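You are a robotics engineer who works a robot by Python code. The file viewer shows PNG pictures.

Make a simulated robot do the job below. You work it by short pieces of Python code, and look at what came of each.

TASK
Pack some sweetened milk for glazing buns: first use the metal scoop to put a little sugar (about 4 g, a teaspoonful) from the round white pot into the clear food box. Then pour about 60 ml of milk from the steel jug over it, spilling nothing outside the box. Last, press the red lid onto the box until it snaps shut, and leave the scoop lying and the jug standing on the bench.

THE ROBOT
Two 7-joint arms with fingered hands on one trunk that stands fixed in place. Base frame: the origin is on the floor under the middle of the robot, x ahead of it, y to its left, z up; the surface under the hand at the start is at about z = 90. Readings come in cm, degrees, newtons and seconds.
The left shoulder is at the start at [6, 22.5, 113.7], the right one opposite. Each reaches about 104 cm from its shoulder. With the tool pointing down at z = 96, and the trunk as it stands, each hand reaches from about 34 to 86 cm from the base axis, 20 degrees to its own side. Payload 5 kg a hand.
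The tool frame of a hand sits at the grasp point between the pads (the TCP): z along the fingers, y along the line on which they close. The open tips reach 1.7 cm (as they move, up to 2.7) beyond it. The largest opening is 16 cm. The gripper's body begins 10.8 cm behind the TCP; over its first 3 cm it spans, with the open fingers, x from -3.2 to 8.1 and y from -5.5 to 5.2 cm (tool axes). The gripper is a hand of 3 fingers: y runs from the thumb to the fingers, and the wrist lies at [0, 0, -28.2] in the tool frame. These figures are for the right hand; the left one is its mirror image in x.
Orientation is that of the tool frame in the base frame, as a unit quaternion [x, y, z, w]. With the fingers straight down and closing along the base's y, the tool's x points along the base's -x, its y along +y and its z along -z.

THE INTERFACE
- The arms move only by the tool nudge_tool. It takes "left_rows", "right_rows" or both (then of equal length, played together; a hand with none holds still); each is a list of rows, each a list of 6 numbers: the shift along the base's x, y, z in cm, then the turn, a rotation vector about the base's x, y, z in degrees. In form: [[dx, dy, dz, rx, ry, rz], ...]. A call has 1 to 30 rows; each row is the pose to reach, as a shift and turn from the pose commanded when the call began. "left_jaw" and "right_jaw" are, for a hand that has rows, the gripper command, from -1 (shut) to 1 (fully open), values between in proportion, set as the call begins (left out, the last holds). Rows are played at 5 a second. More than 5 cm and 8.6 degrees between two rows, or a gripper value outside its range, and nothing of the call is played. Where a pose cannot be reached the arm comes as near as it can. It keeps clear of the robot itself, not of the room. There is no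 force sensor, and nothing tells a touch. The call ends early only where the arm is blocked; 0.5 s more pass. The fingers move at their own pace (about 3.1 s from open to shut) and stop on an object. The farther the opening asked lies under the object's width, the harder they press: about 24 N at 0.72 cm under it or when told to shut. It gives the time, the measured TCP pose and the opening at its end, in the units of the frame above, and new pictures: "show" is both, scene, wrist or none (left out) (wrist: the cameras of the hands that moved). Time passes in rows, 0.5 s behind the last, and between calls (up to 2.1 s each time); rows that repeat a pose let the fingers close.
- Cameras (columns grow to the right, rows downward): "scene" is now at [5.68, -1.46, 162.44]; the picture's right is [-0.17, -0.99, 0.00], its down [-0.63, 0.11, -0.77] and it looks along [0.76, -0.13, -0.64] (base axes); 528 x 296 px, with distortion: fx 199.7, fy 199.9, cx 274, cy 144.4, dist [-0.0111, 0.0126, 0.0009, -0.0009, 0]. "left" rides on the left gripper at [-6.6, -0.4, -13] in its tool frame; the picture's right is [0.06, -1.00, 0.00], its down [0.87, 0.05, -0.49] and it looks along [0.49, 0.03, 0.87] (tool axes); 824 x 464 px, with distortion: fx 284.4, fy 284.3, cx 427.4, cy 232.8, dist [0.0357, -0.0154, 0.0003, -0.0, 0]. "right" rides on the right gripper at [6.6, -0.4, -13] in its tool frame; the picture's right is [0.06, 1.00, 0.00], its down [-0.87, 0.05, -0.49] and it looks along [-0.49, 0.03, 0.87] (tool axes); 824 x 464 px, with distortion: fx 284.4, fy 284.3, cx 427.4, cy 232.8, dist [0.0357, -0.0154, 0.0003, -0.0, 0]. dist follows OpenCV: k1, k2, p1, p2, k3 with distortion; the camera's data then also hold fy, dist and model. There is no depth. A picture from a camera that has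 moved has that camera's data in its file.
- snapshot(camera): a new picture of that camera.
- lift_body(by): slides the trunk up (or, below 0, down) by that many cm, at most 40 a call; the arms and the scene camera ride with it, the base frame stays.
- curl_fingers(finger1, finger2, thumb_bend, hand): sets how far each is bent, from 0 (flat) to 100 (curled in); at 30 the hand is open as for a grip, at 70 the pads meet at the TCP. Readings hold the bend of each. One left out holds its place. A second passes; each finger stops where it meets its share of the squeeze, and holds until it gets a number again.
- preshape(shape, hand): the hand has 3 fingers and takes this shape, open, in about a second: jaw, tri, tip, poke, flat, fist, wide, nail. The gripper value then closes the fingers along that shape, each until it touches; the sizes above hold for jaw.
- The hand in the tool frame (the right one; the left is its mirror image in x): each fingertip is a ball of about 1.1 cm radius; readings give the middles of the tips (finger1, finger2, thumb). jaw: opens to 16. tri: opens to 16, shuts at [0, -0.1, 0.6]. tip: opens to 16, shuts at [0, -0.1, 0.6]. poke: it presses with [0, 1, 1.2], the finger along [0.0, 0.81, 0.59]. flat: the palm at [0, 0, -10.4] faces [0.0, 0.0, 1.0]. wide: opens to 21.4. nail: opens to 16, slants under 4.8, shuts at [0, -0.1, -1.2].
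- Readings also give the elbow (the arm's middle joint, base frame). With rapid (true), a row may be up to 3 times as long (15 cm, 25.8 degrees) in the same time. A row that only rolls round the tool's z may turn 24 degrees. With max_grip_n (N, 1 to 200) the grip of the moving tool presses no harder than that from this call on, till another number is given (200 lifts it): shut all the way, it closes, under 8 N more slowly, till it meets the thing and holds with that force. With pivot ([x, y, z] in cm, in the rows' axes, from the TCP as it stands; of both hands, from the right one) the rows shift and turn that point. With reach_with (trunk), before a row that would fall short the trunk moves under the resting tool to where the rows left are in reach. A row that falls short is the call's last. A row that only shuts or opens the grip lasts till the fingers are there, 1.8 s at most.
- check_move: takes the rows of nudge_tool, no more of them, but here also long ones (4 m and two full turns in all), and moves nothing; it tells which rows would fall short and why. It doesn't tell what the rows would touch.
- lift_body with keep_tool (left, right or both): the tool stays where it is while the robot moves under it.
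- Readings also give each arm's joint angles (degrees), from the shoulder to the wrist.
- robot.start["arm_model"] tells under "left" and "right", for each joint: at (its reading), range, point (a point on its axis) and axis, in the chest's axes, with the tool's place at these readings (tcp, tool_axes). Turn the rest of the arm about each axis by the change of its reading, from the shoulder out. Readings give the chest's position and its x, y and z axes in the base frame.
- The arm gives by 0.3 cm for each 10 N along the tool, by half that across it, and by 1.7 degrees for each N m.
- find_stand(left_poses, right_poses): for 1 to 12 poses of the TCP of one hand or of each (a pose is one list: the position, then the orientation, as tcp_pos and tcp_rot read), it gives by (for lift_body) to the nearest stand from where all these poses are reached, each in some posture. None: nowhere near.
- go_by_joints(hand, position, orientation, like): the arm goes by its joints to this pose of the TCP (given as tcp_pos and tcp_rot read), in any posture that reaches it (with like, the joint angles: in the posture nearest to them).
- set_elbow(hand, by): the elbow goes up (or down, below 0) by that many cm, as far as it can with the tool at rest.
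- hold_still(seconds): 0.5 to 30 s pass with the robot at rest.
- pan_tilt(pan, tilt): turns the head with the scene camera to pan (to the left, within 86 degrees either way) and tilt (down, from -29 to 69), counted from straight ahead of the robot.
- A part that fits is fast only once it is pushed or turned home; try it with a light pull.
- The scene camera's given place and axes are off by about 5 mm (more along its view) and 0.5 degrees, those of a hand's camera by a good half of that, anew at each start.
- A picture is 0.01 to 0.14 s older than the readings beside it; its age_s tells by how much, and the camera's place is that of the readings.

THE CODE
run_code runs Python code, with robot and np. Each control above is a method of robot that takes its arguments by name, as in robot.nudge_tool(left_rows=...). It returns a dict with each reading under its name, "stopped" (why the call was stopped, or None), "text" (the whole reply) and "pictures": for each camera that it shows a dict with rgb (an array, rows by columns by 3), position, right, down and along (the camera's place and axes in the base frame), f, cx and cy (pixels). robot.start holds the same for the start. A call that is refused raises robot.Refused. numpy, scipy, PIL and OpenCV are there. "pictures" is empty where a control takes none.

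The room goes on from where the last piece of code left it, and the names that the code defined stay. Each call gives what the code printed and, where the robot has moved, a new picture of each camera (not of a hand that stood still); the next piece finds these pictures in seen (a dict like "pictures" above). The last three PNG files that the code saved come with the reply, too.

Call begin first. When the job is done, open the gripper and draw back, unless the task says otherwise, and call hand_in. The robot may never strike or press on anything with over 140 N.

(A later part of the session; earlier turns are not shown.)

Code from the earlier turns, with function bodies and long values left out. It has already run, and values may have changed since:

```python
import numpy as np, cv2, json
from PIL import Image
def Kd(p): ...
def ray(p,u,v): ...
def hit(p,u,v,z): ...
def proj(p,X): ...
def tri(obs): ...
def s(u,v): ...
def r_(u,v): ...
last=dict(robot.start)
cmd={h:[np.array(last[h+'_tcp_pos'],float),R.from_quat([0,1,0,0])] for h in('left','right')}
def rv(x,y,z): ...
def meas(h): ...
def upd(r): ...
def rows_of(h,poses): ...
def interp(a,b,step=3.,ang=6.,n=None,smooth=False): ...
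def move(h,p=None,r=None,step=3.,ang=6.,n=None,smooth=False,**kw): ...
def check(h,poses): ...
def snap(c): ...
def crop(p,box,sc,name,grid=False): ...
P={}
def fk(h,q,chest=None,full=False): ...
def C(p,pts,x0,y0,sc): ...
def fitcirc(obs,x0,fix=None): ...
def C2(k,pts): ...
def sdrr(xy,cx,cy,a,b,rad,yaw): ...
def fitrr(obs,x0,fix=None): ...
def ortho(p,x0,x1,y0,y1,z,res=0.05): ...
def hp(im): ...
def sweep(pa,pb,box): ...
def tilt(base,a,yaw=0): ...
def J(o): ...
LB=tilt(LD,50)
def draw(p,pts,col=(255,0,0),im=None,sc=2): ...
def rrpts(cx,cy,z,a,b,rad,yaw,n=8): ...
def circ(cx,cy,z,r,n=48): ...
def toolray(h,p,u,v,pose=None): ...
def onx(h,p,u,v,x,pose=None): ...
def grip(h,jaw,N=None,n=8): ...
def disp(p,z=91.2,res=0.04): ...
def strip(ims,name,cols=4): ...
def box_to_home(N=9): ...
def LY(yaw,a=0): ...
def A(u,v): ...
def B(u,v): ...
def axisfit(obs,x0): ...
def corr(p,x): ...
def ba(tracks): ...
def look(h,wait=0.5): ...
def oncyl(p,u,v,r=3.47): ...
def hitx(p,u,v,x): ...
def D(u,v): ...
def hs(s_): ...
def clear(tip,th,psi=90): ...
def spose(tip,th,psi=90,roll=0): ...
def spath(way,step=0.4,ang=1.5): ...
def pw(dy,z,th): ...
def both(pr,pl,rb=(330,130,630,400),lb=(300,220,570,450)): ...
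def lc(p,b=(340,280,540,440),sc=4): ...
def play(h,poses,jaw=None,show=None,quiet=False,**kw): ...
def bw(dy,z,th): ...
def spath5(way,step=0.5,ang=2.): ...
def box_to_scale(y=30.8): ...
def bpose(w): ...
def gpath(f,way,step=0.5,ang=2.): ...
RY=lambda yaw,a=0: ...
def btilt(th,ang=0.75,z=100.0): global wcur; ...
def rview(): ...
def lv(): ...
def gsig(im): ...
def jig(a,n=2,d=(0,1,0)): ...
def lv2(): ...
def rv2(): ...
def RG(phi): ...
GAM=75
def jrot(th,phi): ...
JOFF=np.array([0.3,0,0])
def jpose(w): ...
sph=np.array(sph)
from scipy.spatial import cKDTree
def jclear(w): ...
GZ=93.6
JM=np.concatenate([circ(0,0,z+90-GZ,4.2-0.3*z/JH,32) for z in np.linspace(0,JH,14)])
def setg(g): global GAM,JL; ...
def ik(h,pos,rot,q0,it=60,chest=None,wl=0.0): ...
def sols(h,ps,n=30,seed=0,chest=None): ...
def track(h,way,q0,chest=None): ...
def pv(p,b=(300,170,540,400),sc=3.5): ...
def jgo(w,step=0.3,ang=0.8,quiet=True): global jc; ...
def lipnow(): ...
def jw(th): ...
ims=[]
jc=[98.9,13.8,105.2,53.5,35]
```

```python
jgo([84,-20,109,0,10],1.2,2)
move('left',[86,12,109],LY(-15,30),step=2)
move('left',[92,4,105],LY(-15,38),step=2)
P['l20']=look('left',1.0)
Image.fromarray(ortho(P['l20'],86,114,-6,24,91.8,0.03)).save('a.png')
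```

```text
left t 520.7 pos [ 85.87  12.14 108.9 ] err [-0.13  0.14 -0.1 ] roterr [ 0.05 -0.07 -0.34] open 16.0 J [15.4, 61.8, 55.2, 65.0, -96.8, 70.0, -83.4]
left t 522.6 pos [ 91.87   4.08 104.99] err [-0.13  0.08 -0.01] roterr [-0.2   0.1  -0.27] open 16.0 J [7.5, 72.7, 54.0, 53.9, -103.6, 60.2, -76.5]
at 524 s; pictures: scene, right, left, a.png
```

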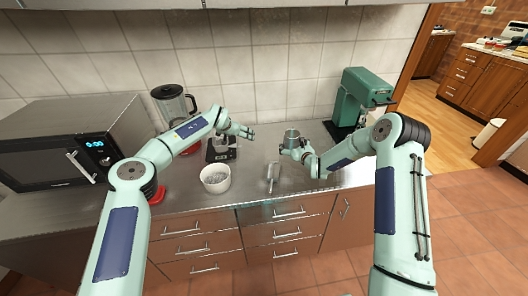

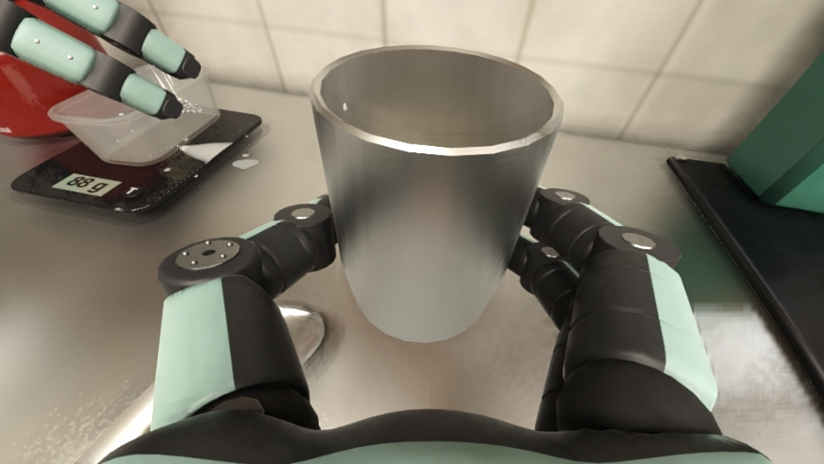

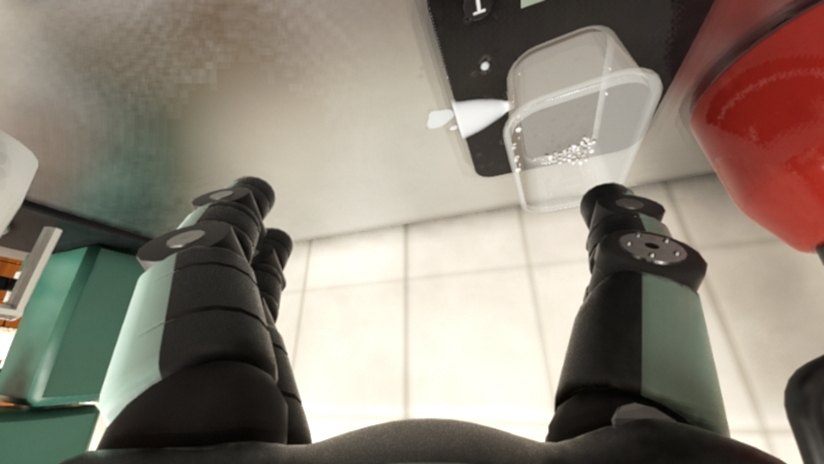

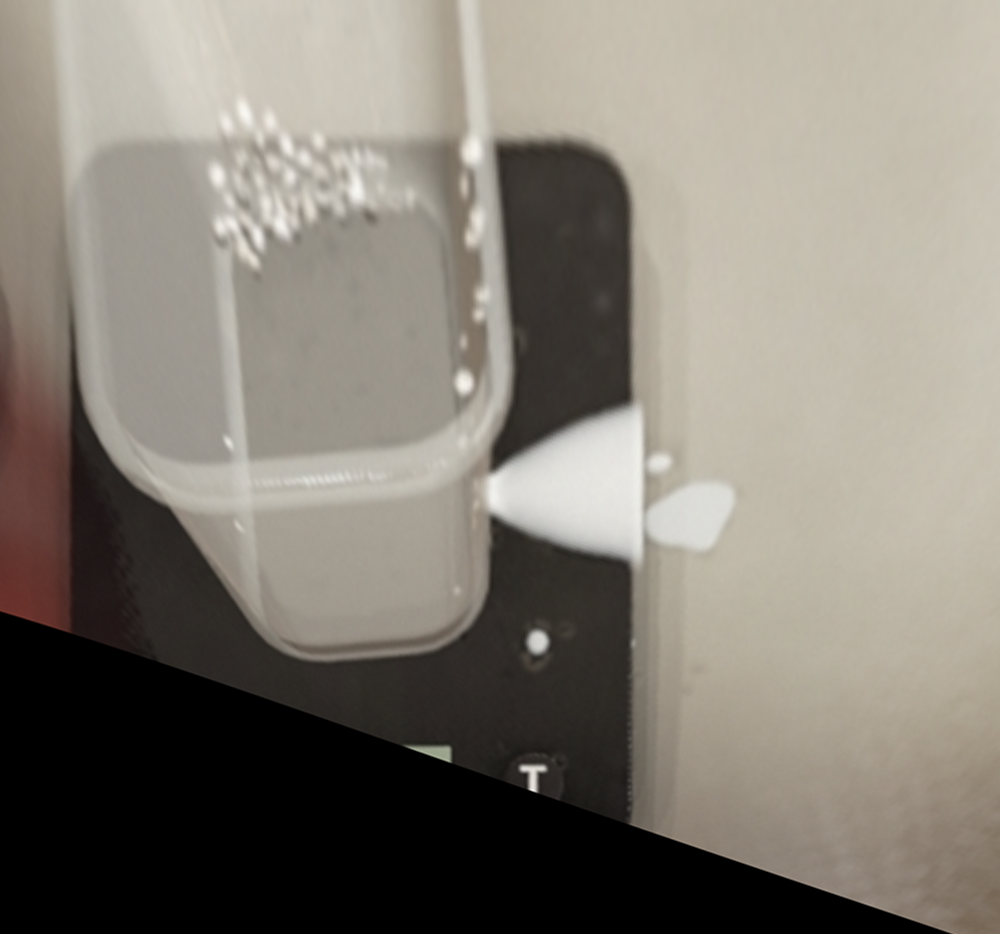

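```python
move('left',[93,12,106],LB,step=1.5,jaw=J(11.4),quiet=True)
move('left',[100.5,13.25,101.5],LB,step=1.5,quiet=True)
move('left',[101.2,13.25,95.95],step=0.8)
P['l21']=look('left');ims=[disp(look('right',0))]
grip('left',-1,14,n=6)
move('left',[101.2,13.25,100],step=0.8,smooth=True,quiet=True)
P['l22']=look('left',1.0);ims.append(disp(look('right',0)))
move('left',[93,10,106],step=1.2,smooth=True,quiet=True)
ims.append(disp(look('right',2)))
strip(ims,'a.png');strip([P['l21']['rgb'][:300,230:620],P['l22']['rgb'][:300,230:620]],'b.png')
```

```text
left t 528.8 pos [101.32  13.25  95.96] err [0.12 0.   0.01] roterr [-0.26 -0.16 -0.25] open 11.33 J [7.3, 85.3, 48.3, 35.5, -114.1, 41.9, -57.2]
left t 532.3 pos [101.28  13.24  95.83] err [ 0.08 -0.01 -0.12] roterr [-0.26 -0.16 -0.25] open 7.48 J [7.2, 85.4, 48.3, 35.3, -114.1, 41.9, -57.3]
[[-1.49, 4.37, 0.64], [1.47, 4.62, 0.57], [0.0, -5.19, 0.45]] [53.0, 52.0, 50.0]
at 540 s; pictures: scene, left, a.png, b.png
```

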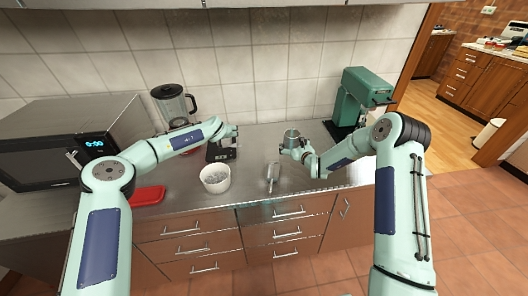

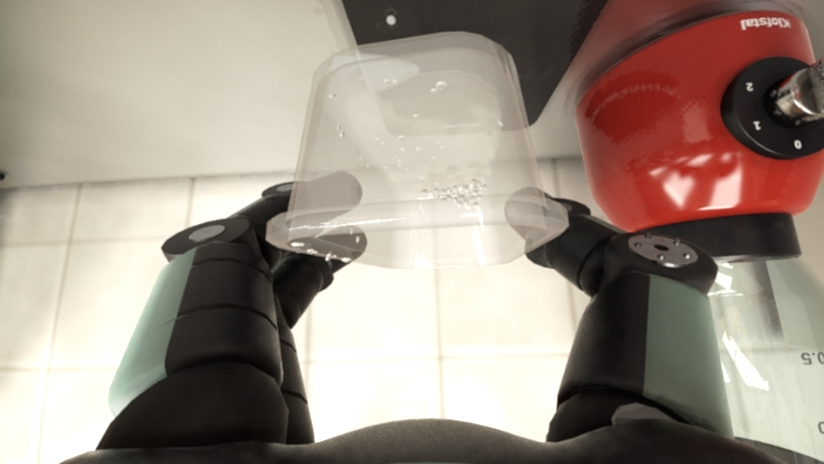

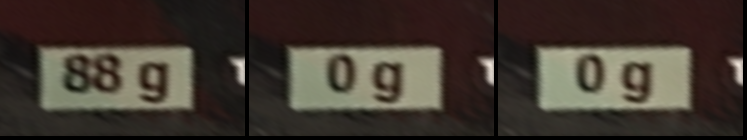

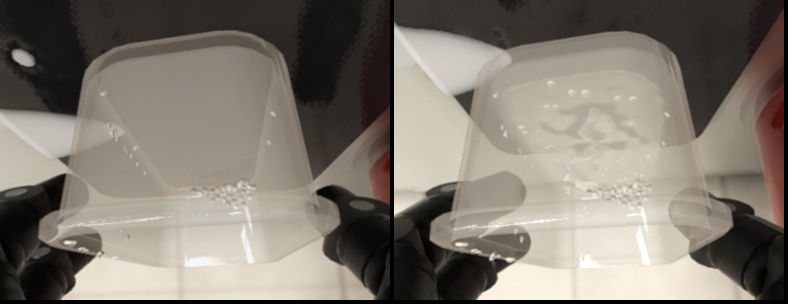

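```python
BOFF=np.array([-0.3,0.0,1.85])
def boxframe():
    p,q=meas('left');Rb=q*LB.inv();return p+Rb.apply(BOFF),Rb
P['t']=look('left',0);c,Rb=boxframe()
BML=np.r_[rrpts(0,0,0,8.15,4.5,2.6,0),rrpts(0,0,-5.85,7.05,3.5,2,0)]
Image.fromarray(draw(P['t'],c+Rb.apply(BML),(0,0,255),sc=4)[:1200,900:2500]).save('a.png')
BC=np.array([77.,-10,101.5]);PSB=-68;BT=8
RB=rv(0,0,PSB)*rv(0,BT,0);LP=(BC-RB.apply(BOFF),RB*LB)
BWL=np.concatenate([rrpts(0,0,z,7.05+t*1.1,3.5+t*1.0,2+t*0.6,0,16) for t,z in zip(np.linspace(0,1,8),np.linspace(-5.85,0,8))])
setg(55);DIRA=PSB+180;PHI=DIRA-GAM;dv=np.array([np.cos(np.radians(DIRA)),np.sin(np.radians(DIRA)),0])
sphL=sph.copy();sphL[:,0]*=-1
HM=np.array([[8*np.cos(np.radians(-29))*t,8*np.sin(np.radians(-29))*t,z+90-GZ] for t,z in [(0.6,9.2),(0.8,9.2),(1,9.2),(1,7),(1,5),(1,3.5),(1,2)]])
def jclear2(w):
    p,q=jpose(w);Rj=jrot(w[3],w[4]);W=p+Rj.apply(np.r_[JM,HM]-JOFF);S=p+q.apply(sph[:,:3]);T=cKDTree(BC+RB.apply(BWL));SL=LP[0]+LP[1].apply(sphL[:,:3])
    dl=(np.linalg.norm(W[:,None]-SL[None],axis=2)-sphL[:,3]).min();dh=(np.linalg.norm(S[:,None]-SL[None],axis=2)-sphL[:,3]-sph[:,3][:,None]).min()
    return np.round([T.query(W)[0].min(),(T.query(S)[0]-sph[:,3]).min(),dl,dh],1)
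def jw2(th,hh,al=1.3): return list(BC+dv*al+[0,0,hh])+[th,PHI]
for th in (0,20,40,50,56,60,64,68,72):
    for hh in np.arange(2,16,0.2):
        if all(jclear2(jw2(th,hh+d))[:2].min()>=1.0 for d in (0,0.5,1,2,3)): print(th,round(hh,1),jclear2(jw2(th,hh)));break
```

```text
0 11.4 [ 1.   2.6  1.  -0.6]
20 9.4 [1.  2.  1.9 0. ]
40 7.0 [1.  1.  2.6 0.6]
50 6.2 [1.1 1.1 2.7 1.3]
56 5.8 [1.  1.3 2.8 1.7]
60 5.4 [1.  1.4 3.  1.9]
64 4.8 [1.  1.2 3.1 1.8]
68 4.2 [1.1 1.  2.8 1.8]
72 3.8 [1.5 1.1 2.6 1.9]
at 542 s; pictures: a.png
```

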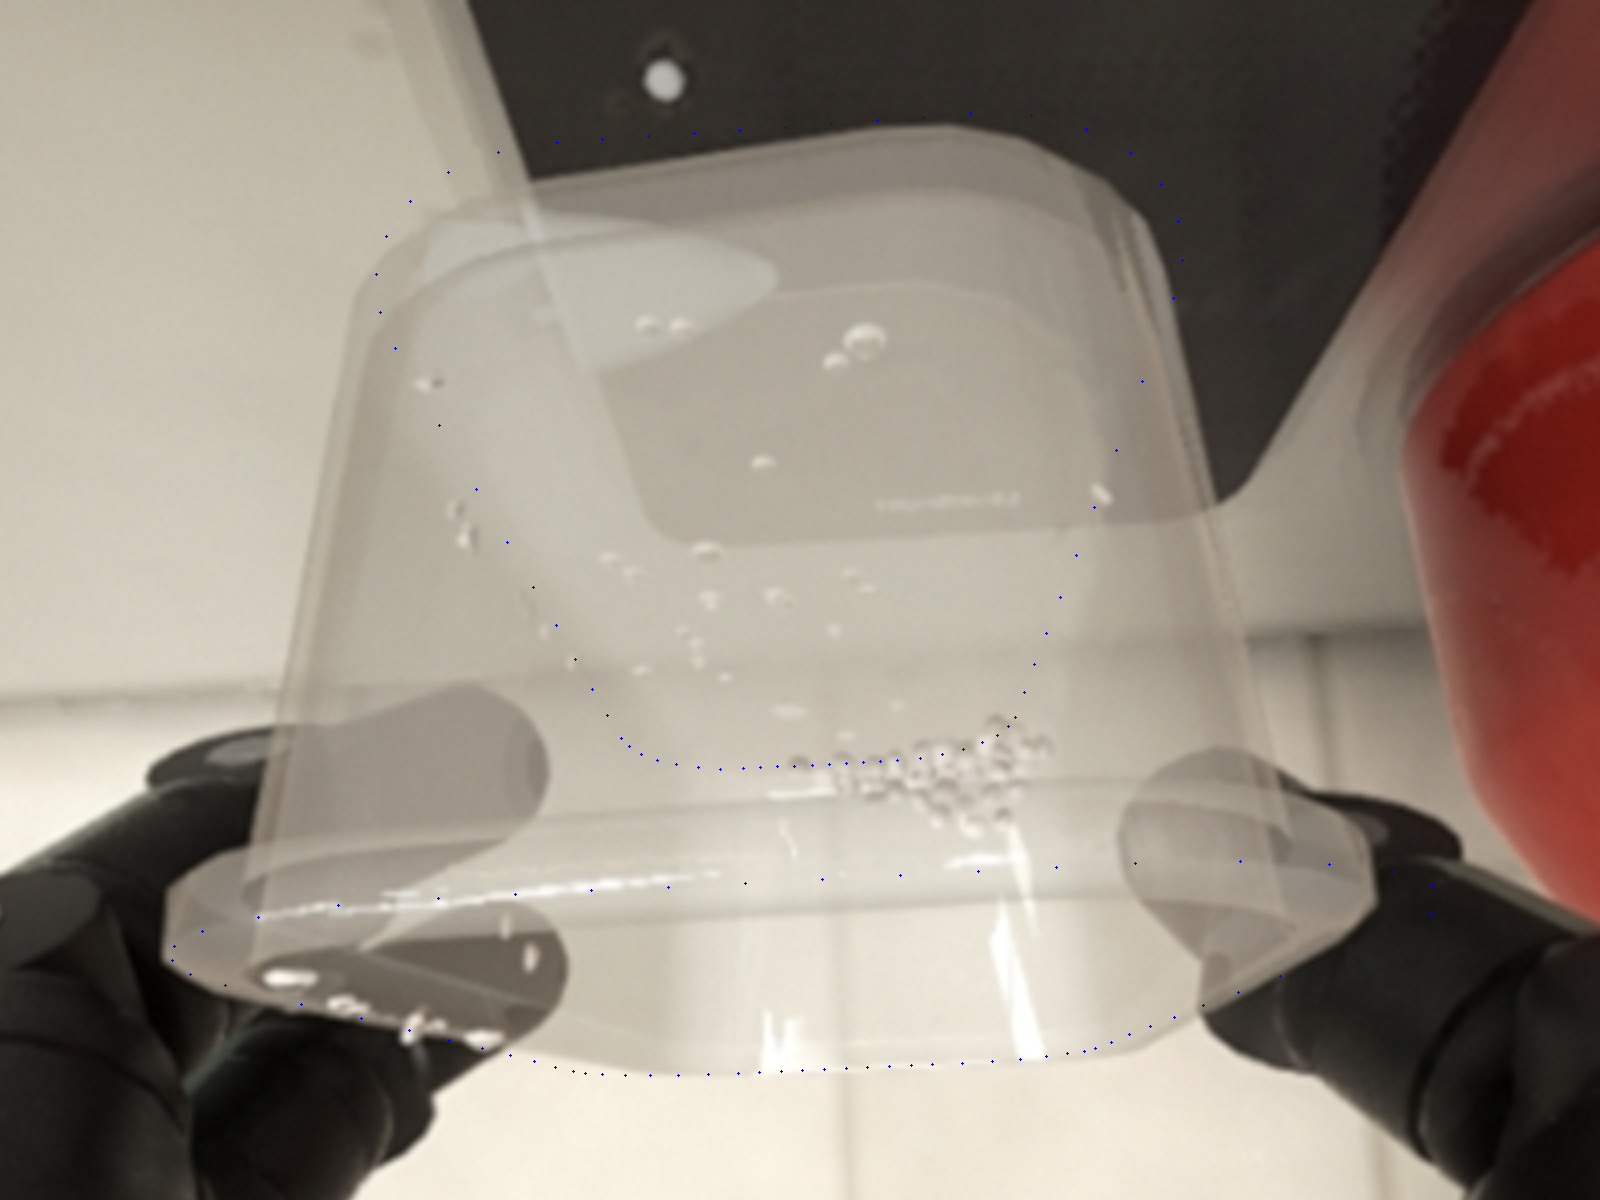

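```python
BC=np.array([78.,-12,101.5]);PSB=-72;BT=9
RB=rv(0,0,PSB)*rv(0,BT,0);LP=(BC-RB.apply(BOFF),rv(0,0,-2)*RB*LB)
setg(42);DIRA=PSB+180;PHI=DIRA-GAM;dv=np.array([np.cos(np.radians(DIRA)),np.sin(np.radians(DIRA)),0])
HT={}
for th in (0,20,40,50,56,60,64,68,72):
    for hh in np.arange(2,16,0.2):
        if all(jclear2(jw2(th,hh+d))[:2].min()>=1.0 for d in (0,0.5,1,2,3)): HT[th]=hh;print(th,round(hh,1),jclear2(jw2(th,hh)));break
wq=[jw2(0,13,-9),jw2(25,10.5,-3),jw2(45,8,0.5),jw2(56,5.6),jw2(64,4.4),jw2(72,3.3)]
print([jclear2(w) for w in wq])
way=[tuple(cmd['right']),(np.array([80,-30,108.]),RG(40))]+[jpose(w) for w in wq]
Q,E,EL,idx=track('right',way,np.array(last['right_joint angles']));print(E.max())
for i,(p,q) in zip(idx,way): print(Q[i].round(),EL[i].round(),(p+q.apply([0,0,-28.2])).round(),p.round())
check('right',way[1:])
Q,E,EL,idx=track('left',[tuple(cmd['left']),LP],np.array(last['left_joint angles']));print(E.max(),Q[-1].round(),EL[-1].round(),LP[0]+LP[1].apply([0,0,-28.2]))
```

```text
0 11.4 [1.  2.5 1.  0.2]
20 9.4 [1.  1.8 2.  0.8]
40 7.0 [1.1 1.1 2.5 1.6]
50 6.0 [1.1 1.1 2.7 2. ]
56 5.8 [1.1 1.5 2.8 2.6]
60 5.4 [1.1 1.6 2.9 2.8]
64 4.8 [1.1 1.4 3.  2.9]
68 4.0 [1.1 1.2 2.7 2.9]
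72 3.4 [1.3 1.1 2.5 2.9]
[array([3.6, 6. , 8.1, 8.3]), array([2.1, 3.8, 6.4, 5. ]), array([1.9, 2.5, 3.2, 3.3]), array([0.9, 1.3, 2.8, 2.5]), array([0.7, 1.1, 2.9, 2.7]), array([1.2, 1. , 2.4, 2.8])]
2.4200412633374095
[ 12.  49.   4. 105.  -3. -51.  87.] [ 38. -37. 139.] [ 57. -28. 111.] [ 83. -24. 102.]
[ 35.  44.  16.  90. -91. -45. 144.] [ 32. -47. 139.] [ 59. -47. 117.] [ 80. -30. 108.]
[ 21.  59.  -1.  56. -97. -83. 172.] [ 40. -41. 131.] [ 71. -48. 116.] [ 82. -24. 107.]
[   7.   48.  -12.   74. -106.  -60.  156.] [ 38. -35. 141.] [ 68. -40. 123.] [ 81. -21. 107.]
[  -7.   42.  -21.   85. -116.  -40.  144.] [ 36. -29. 146.] [ 66. -32. 127.] [ 80. -19. 107.]
[ -14.   42.  -25.   89. -121.  -28.  139.] [ 35. -26. 147.] [ 64. -28. 128.] [ 80. -18. 106.]
[ -20.   42.  -29.   92. -124.  -21.  137.] [ 34. -24. 148.] [ 63. -25. 128.] [ 80. -18. 106.]
[ -26.   44.  -34.   94. -128.  -14.  136.] [ 34. -21. 149.] [ 63. -22. 128.] [ 80. -18. 106.]
every row is in reach
right fingertips at the last pose, as now bent (base frame): [[84.0, -16.5, 108.7], [84.5, -19.4, 108.6], [76.6, -18.3, 102.5]]
0.005654907665378584 [  12.   81.   65.   61.  -77.   61. -142.] [ 46.  29. 122.] [ 72.9    5.78 120.91]
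at 542 s; pictures: scene
```

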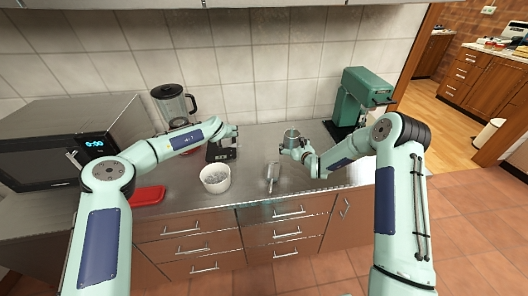

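```python
jup=jpose(jc)
setg(50);PHI=DIRA-GAM
def jq(th,hh,al=1.3,phi=None):
    w=jw2(th,hh,al)
    if phi is not None: w[4]=phi
    return w
wq=[jq(0,13,-11,28),jq(25,11,-4,45),jq(45,8.2,0.3,56),jq(56,5.9),jq(60,5.3),jq(64,4.7),jq(68,4.1),jq(72,3.6)]
print([jclear2(w) for w in wq])
move('right',*jpose(jq(0,13,-18,20)),step=1.5,ang=3,smooth=True)
move('left',LP[0]+[0,3,3],rv(0,0,PSB-2)*LB,step=1.5,ang=4,smooth=True)
move('left',*LP,step=0.6,ang=1.5,smooth=True)
jc=jq(0,13,-18,20)
check('right',gpath(jpose,[jc]+wq,3,6))
jgo(wq[0],0.8,2);jgo(wq[1],0.6,2);jgo(wq[2],0.5,1.5,quiet=False)
P['p8']=look('left',1.0);P['q8']=look('right',0)
```

```text
[array([4.2, 6. , 8.8, 8. ]), array([2.5, 4.1, 6.6, 4.9]), array([2. , 2.6, 3.4, 2.9]), array([1.1, 1.6, 2.7, 2.2]), array([1. , 1.5, 2.9, 2.3]), array([1. , 1.4, 3. , 2.3]), array([1.2, 1.3, 2.7, 2.3]), array([1.5, 1.3, 2.5, 2.4])]
right t 544.3 pos [ 82.45 -32.76 107.45] err [-0.06 -0.08  0.05] roterr [ 0.09  0.02 -0.15] open 7.45 J [29.4, 41.3, 12.2, 99.3, -46.9, -36.4, 108.4]
left t 550.2 pos [ 77.9   -8.98 102.58] err [-0.1   0.03 -0.05] roterr [-0.19  0.16 -0.22] open 7.47 J [20.9, 80.4, 69.9, 68.6, -72.1, 54.9, -145.1]
left t 553.1 pos [ 77.89 -11.91  99.64] err [-0.11  0.1   0.01] roterr [-0.67 -0.13  0.16] open 7.47 J [12.7, 80.6, 63.9, 62.4, -75.8, 59.1, -141.8]
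every row is in reach
right fingertips at the last pose, as now bent (base frame): [[83.7, -16.8, 109.5], [84.1, -19.7, 109.4], [77.2, -18.0, 102.4]]
right t 562.5 pos [ 80.31 -19.07 107.36] err [ 0.08 -0.07  0.06] roterr [0.06 0.08 0.03] open 7.44 J [2.1, 38.0, -4.9, 94.5, -110.5, -19.6, 126.9]
at 564 s; pictures: scene, right, left
```

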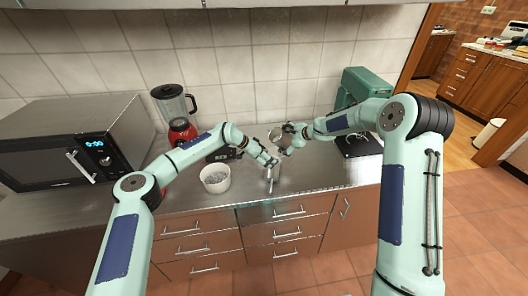

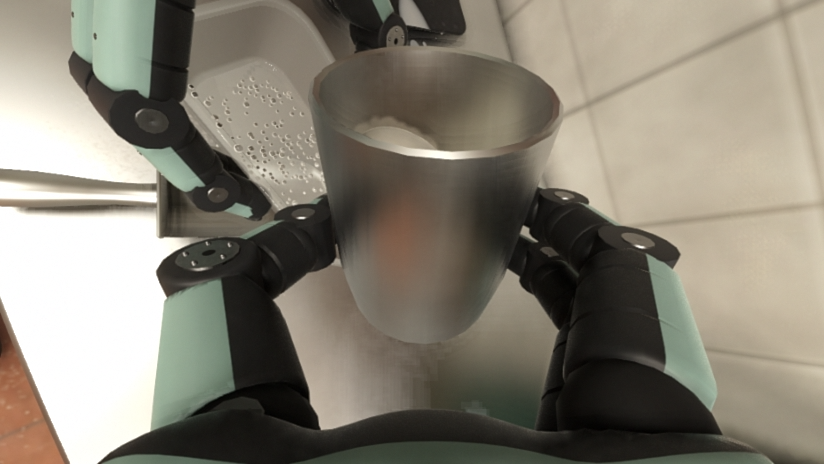

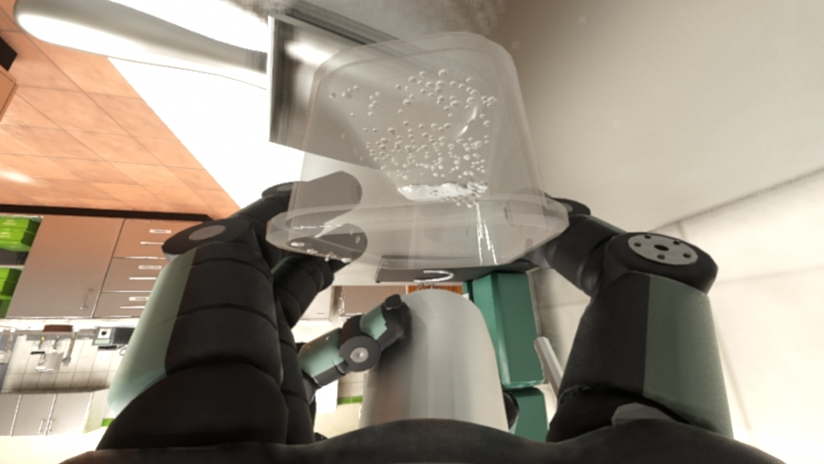

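```python
up=np.array([0,0,1.5]);jc=list(np.r_[np.array(jc[:3])+up,jc[3:]])
move('right',cmd['right'][0]+up,step=0.4,quiet=True);move('left',cmd['left'][0]+up,step=0.4,quiet=True)
BC=BC+up;LP=(LP[0]+up,LP[1])
jgo(jq(52,6.8),0.3,1.2);jgo(jq(56,5.9),0.3,1.0,quiet=False)
P['p9']=look('left',1.0);P['q9']=look('right',0)
def jugmodel():
    p,q=meas('right');Rj=q*RG(0).inv();return p+Rj.apply(np.r_[circ(0,0,100.6-GZ,3.8),circ(0,0,90-GZ,4.16)]-JOFF)
c,Rb=boxframe();L=lipnow();fall=np.array([L-[0,0,d] for d in np.arange(0,12,1.)])
a=draw(P['p9'],jugmodel(),(255,0,0),sc=3);a=draw(P['p9'],fall,(0,160,0),im=a,sc=3)
b=draw(P['q9'],jugmodel(),(255,0,0),sc=3);b=draw(P['q9'],c+Rb.apply(BML),(0,0,255),im=b,sc=3);b=draw(P['q9'],fall,(0,160,0),im=b,sc=3)
Image.fromarray(a[:,700:1900][::-1,::-1]).save('a.png');Image.fromarray(b[:1100,400:1800]).save('b.png')
```

```text
right t 571.1 pos [ 80.35 -18.26 108.03] err [0.07 0.   0.03] roterr [-0.27  0.02 -0.08] open 7.44 J [-4.6, 36.9, -8.7, 96.6, -115.8, -11.2, 122.2]
at 572 s; pictures: scene, right, left, a.png, b.png
```

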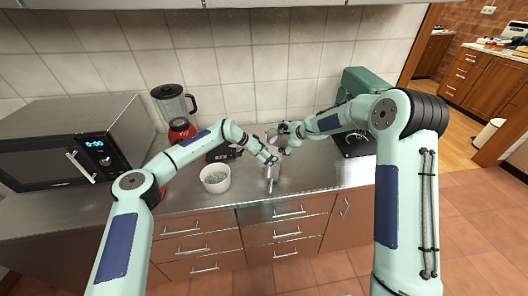

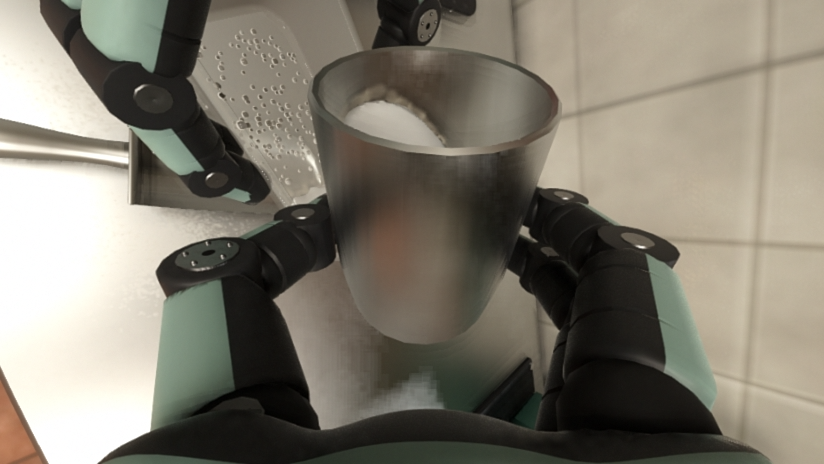

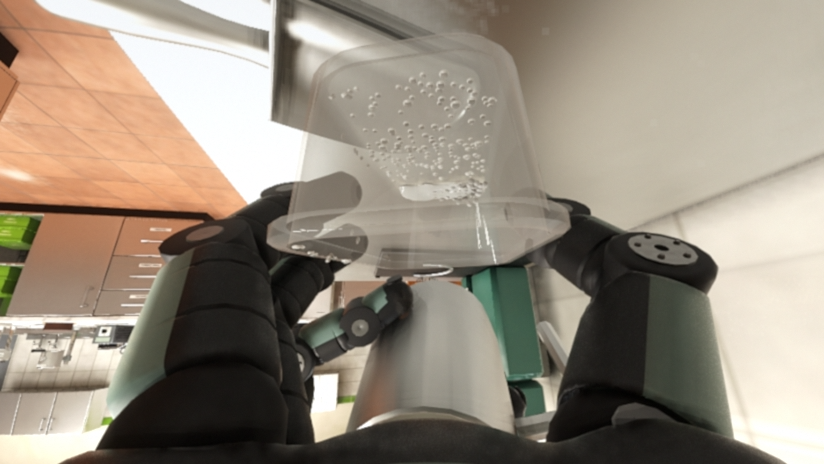

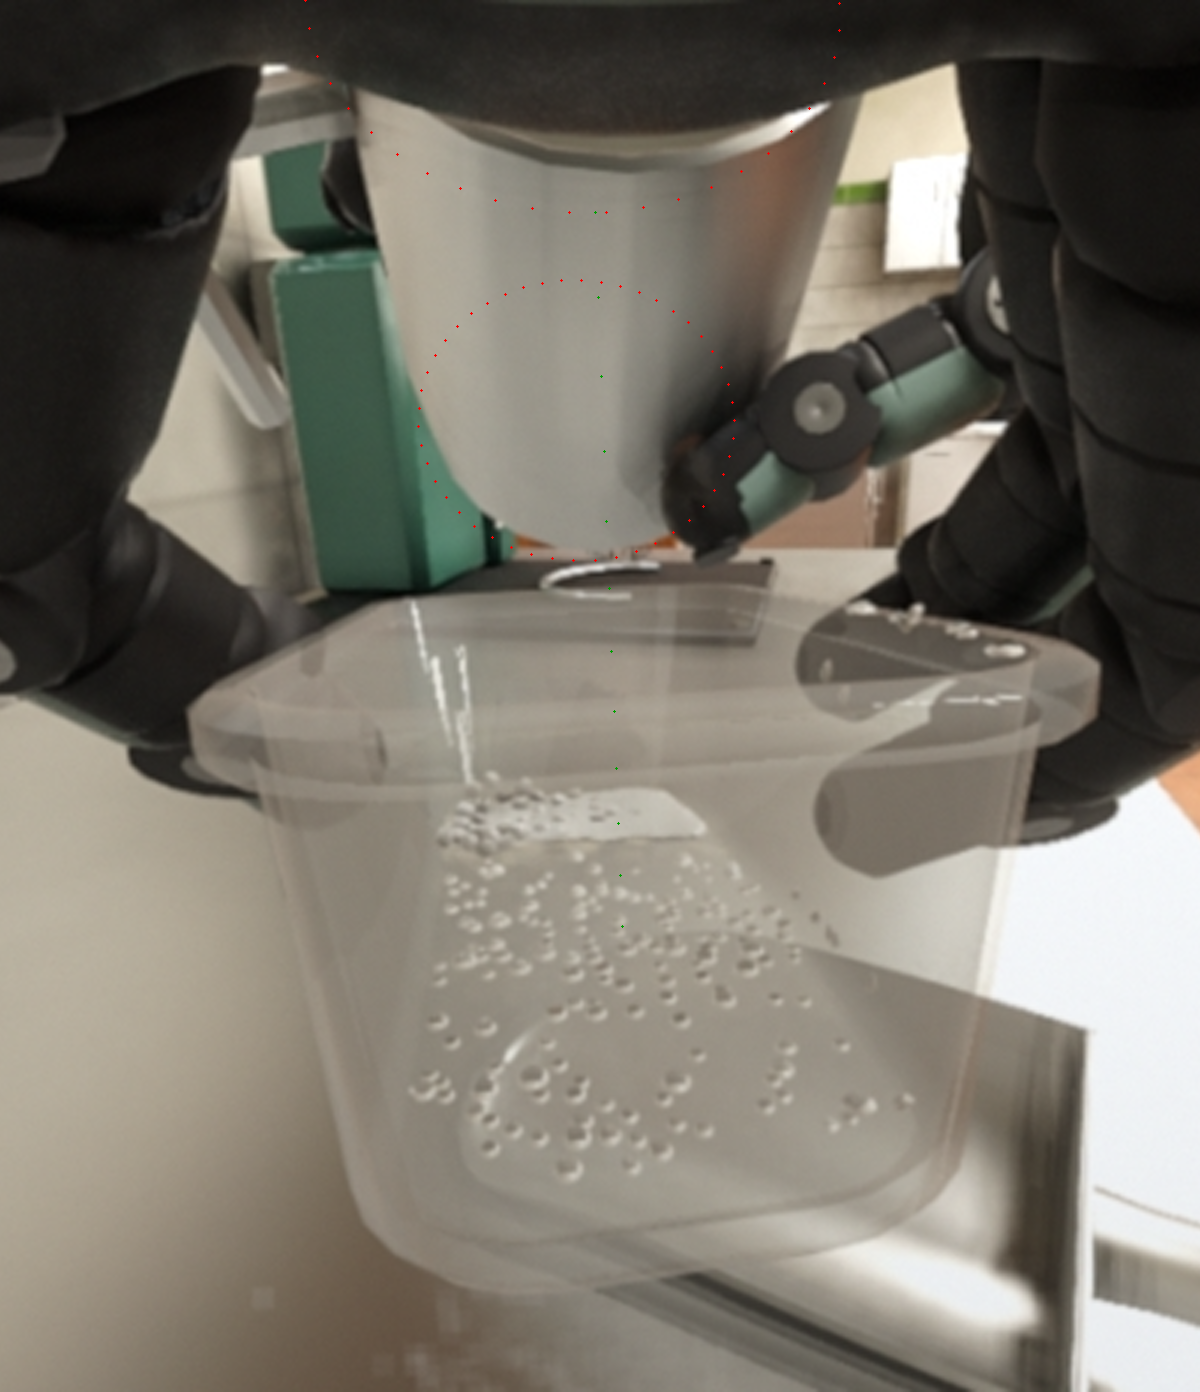

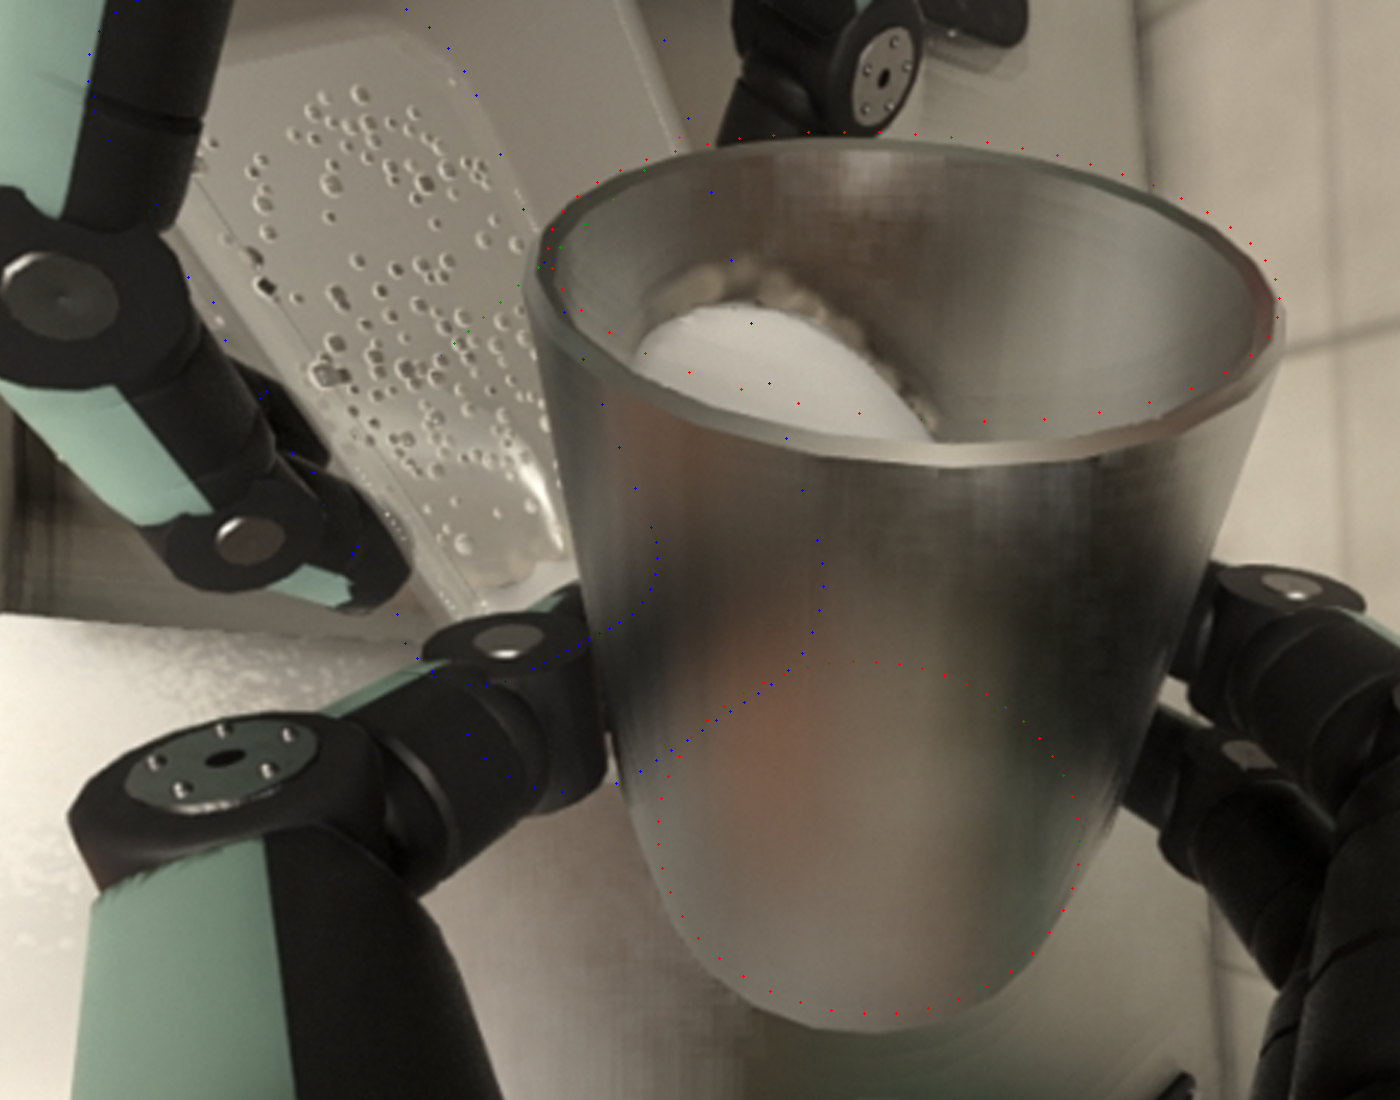

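```python
def jt(th): return jq(th,float(np.interp(th,[52,56,60,64,68,72,76],[6.8,5.9,5.3,4.7,4.1,3.6,3.3])))
def lview(p): return cv2.resize(p['rgb'][20:440,260:600],None,fx=1.5,fy=1.5,interpolation=cv2.INTER_CUBIC)[::-1,::-1]
def rview(p): return cv2.resize(p['rgb'][0:300,130:470],None,fx=1.5,fy=1.5,interpolation=cv2.INTER_CUBIC)
def portion(th,nh,th0=61):
    global jc
    Ls=[];Rs=[]
    def shot(): Ls.append(look('left',0));Rs.append(look('right',0))
    up_=gpath(jpose,[jc,jt(th0)],0.5,1.2)+[jpose(jt(t)) for t in np.linspace(th0,th,5)[1:]]
    play('right',up_,quiet=True);shot()
    for i in range(nh): upd(robot.hold_still(seconds=0.5));shot()
    play('right',[jpose(jt(t)) for t in (th-3,th-7,th-10,57,56)],quiet=True);jc=jt(56);shot()
    upd(robot.hold_still(seconds=3));shot()
    return Ls,Rs
Ls,Rs=portion(69.5,3)
strip([lview(p) for p in Ls],'a.png',3);strip([rview(p) for p in Rs],'b.png',3)
```

```text
at 584 s; pictures: scene, a.png, b.png
```

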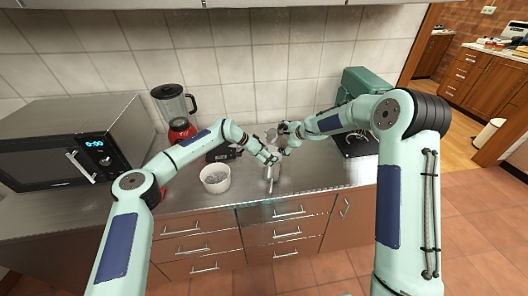

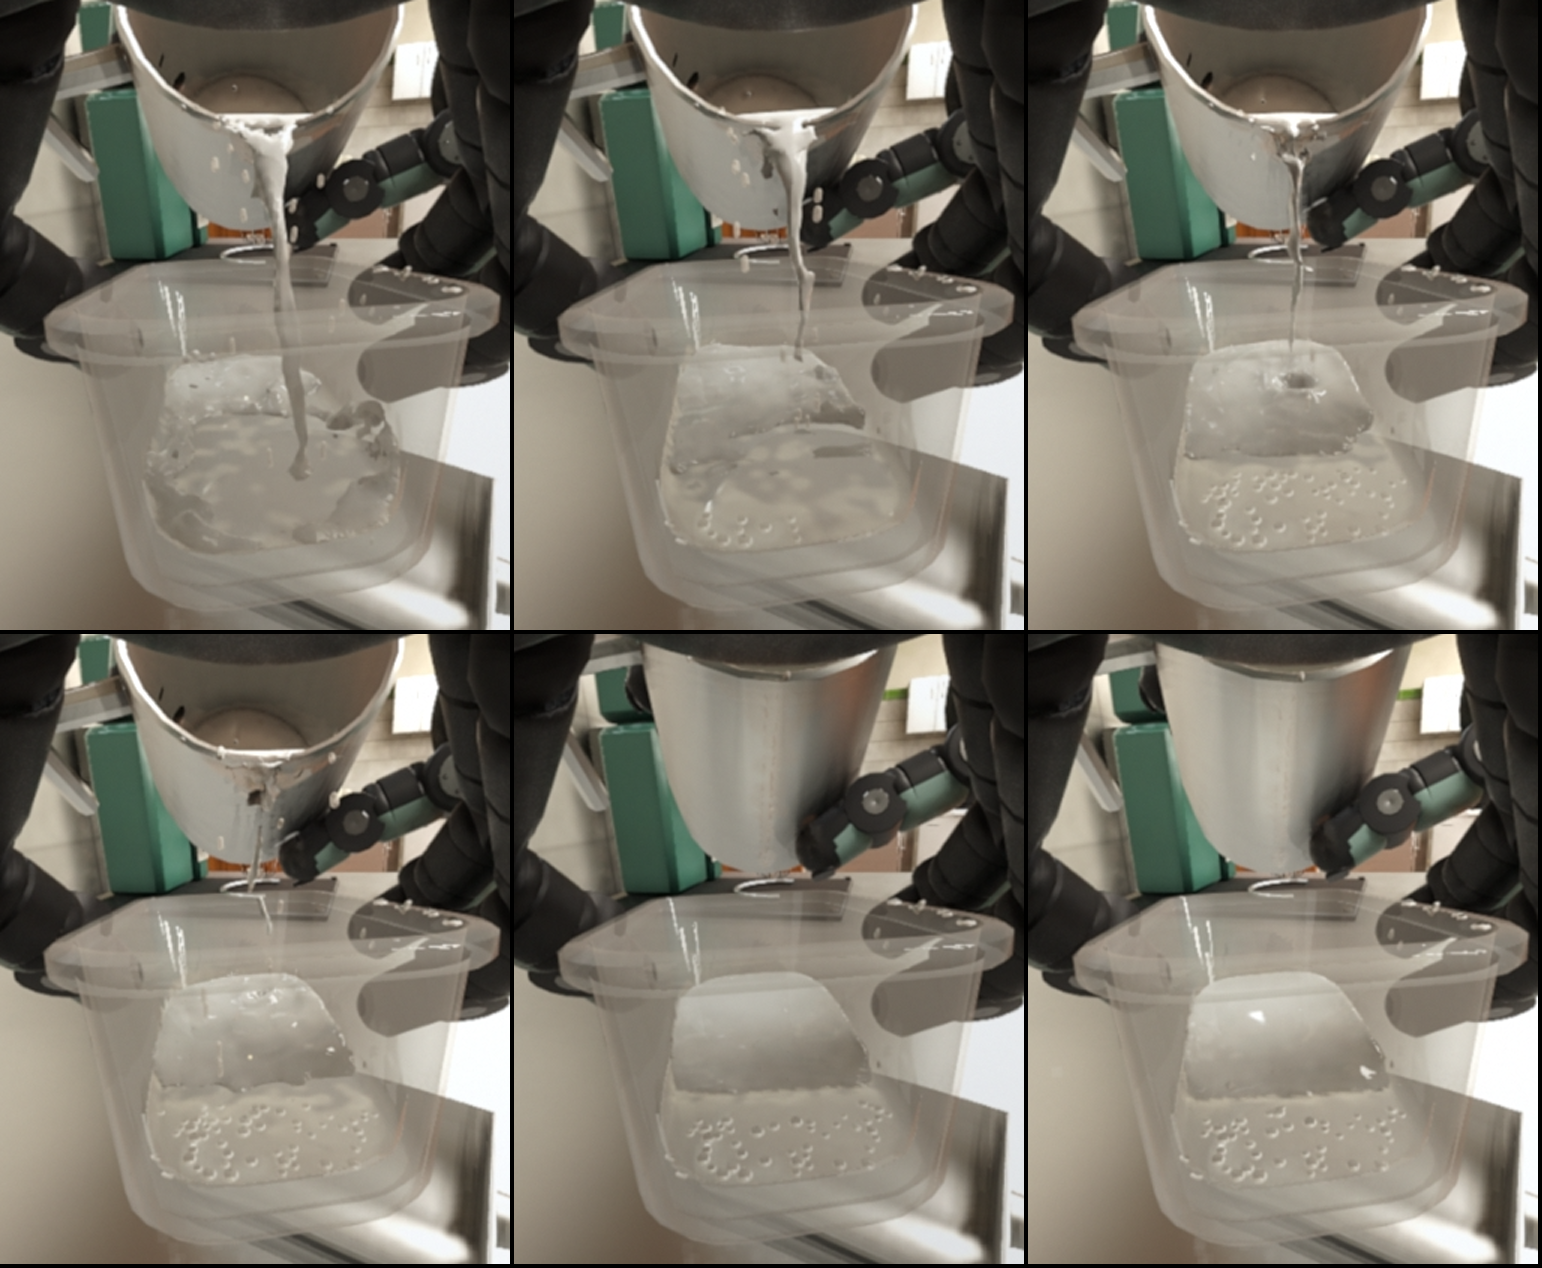

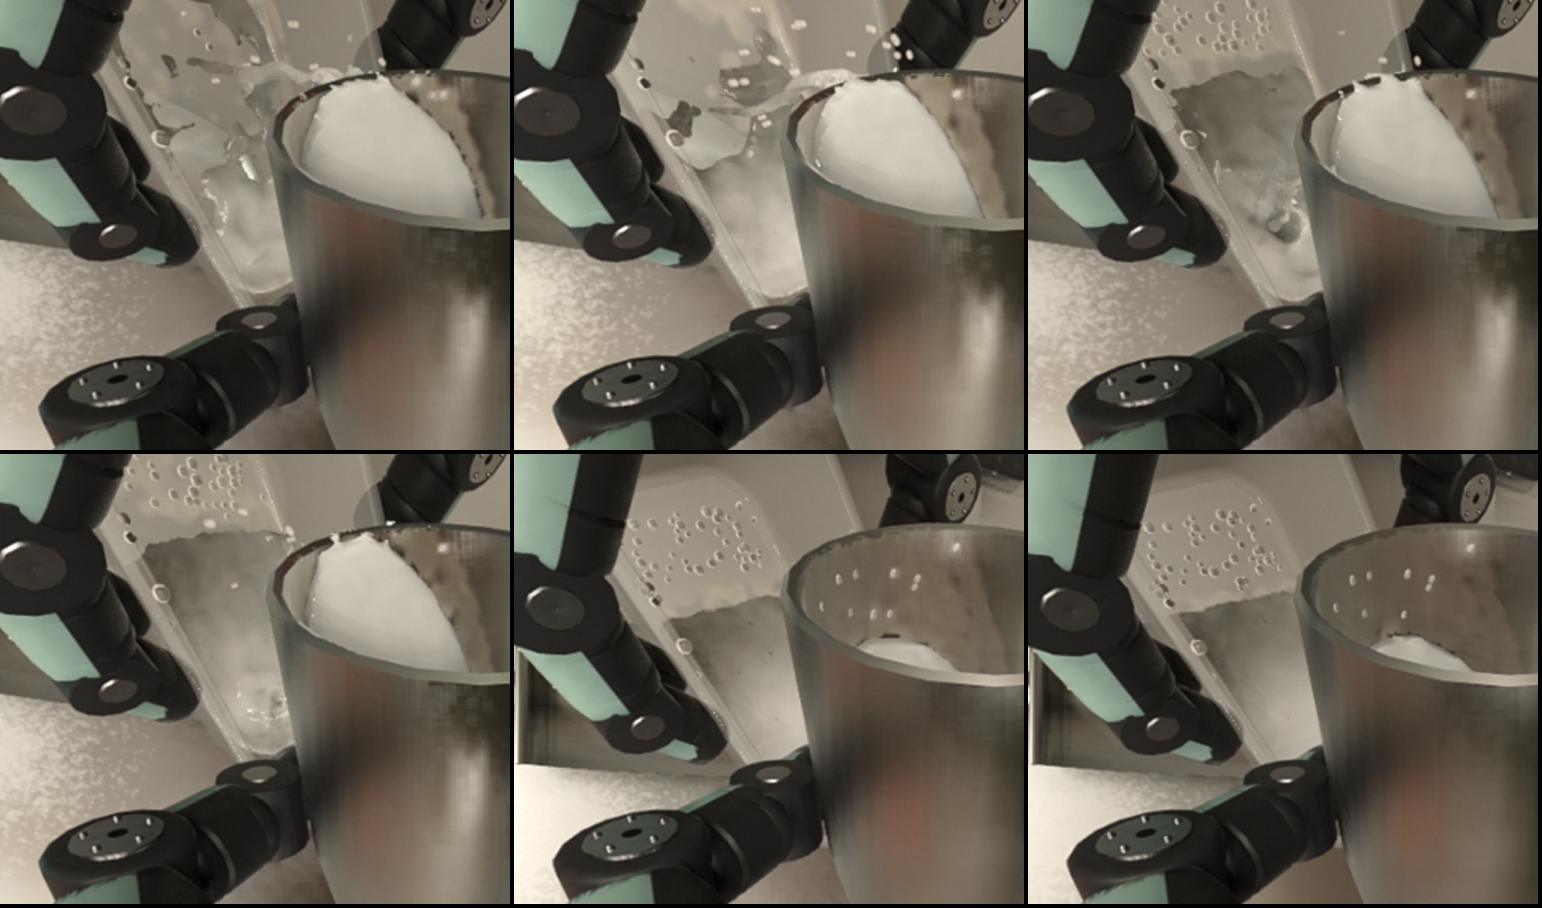

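```python
PL1=Ls[-1]
def pooledge(p,uv):
    c,Rb=boxframe();o=Rb.inv().apply(np.array(p['position'])-c);d=Rb.inv().apply(ray(p,*uv));return o+d*(-5.6-o[2])/d[2]
print(pooledge(PL1,(600-255/1.5,440-(1098-634)/1.5)))
def jug_away():
    jgo(jq(45,8.2,0.8,56),0.5,2);upd(robot.hold_still(seconds=1.5))
    jgo(jq(25,11,0.5,45),0.6,2.5);jgo(jq(0,13.5,0,35),0.6,2.5);upd(robot.hold_still(seconds=1.5))
    jgo(jq(0,13,-11,25),0.9,2.5);jgo([84,-22,111,0,10],0.9,2.5)
def weigh():
    move('left',LP[0]+[0,2,4],rv(0,0,PSB-2)*LB,step=0.6,ang=1.2,smooth=True,quiet=True)
    move('left',[92,10,106],rv(0,0,-2)*LB,step=1.2,ang=4,smooth=True,quiet=True)
    move('left',[101.2,13.25,99],step=1.0,smooth=True,quiet=True)
    ims=[disp(look('right',1.5))]
    move('left',[101.2,13.25,95.95],step=0.6,smooth=True)
    grip('left',J(11.2),n=6)
    return ims+[disp(look('right',t)) for t in (2,5,5)]
jgo(jq(45,8.2,0.8,56),0.5,2);upd(robot.hold_still(seconds=1.5))
jgo(jq(25,11,0,45),0.6,2.5);P['t']=look('left',1.5)
jgo(jq(0,13,-11,28),0.7,2.0);jgo(jq(0,13,-18,20),0.9,2.5)
move('left',LP[0]+[0,2,4],rv(0,0,PSB-2)*LB,step=0.6,ang=1.2,smooth=True,quiet=True)
move('left',[88,6,106],rv(0,0,-20)*LB,step=1.2,ang=4,smooth=True,quiet=True)
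jgo([84,-22,111,0,10],0.9,2.5)
P['q10']=look('right')
```

```text
[-2.21  0.35 -5.6 ]
at 609 s; pictures: scene, right, left
```

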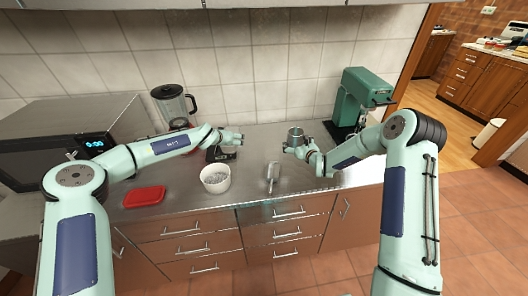

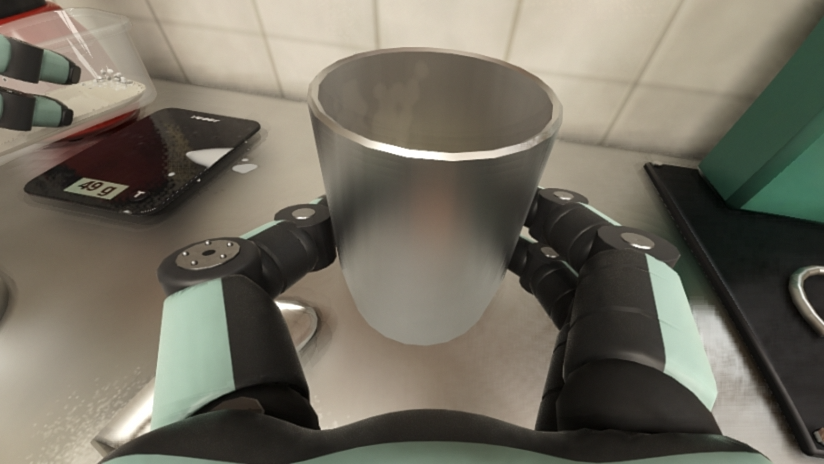

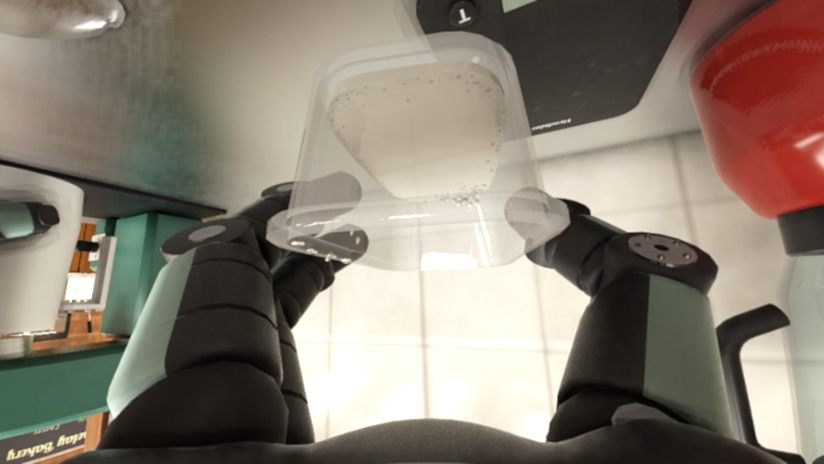

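```python
def weigh():
    move('left',[95,11.5,104.5],rv(0,0,-2)*LB,step=1.0,ang=3,smooth=True,quiet=True)
    move('left',[101.2,13.25,99],step=1.0,smooth=True,quiet=True)
    ims=[disp(look('right',1.5))]
    move('left',[101.2,13.25,95.95],step=0.6,smooth=True)
    grip('left',J(11.2),n=6)
    return ims+[disp(look('right',t)) for t in (2,4,6)]
strip(weigh(),'a.png')
```

```text
left t 619.6 pos [101.3   13.36  95.92] err [ 0.1   0.11 -0.03] roterr [-0.17 -0.05 -0.35] open 7.44 J [7.5, 84.7, 45.6, 35.6, -108.7, 39.1, -59.8]
left t 622.2 pos [101.22  13.43  95.92] err [ 0.02  0.18 -0.03] roterr [-0.22 -0.2  -0.25] open 11.23 J [7.6, 84.5, 45.4, 36.1, -109.0, 39.0, -59.2]
[[-1.5, 6.65, 0.71], [1.5, 6.7, 0.52], [-0.04, -6.84, 0.48]] [42.0, 42.0, 42.0]
at 634 s; pictures: scene, left, a.png
```

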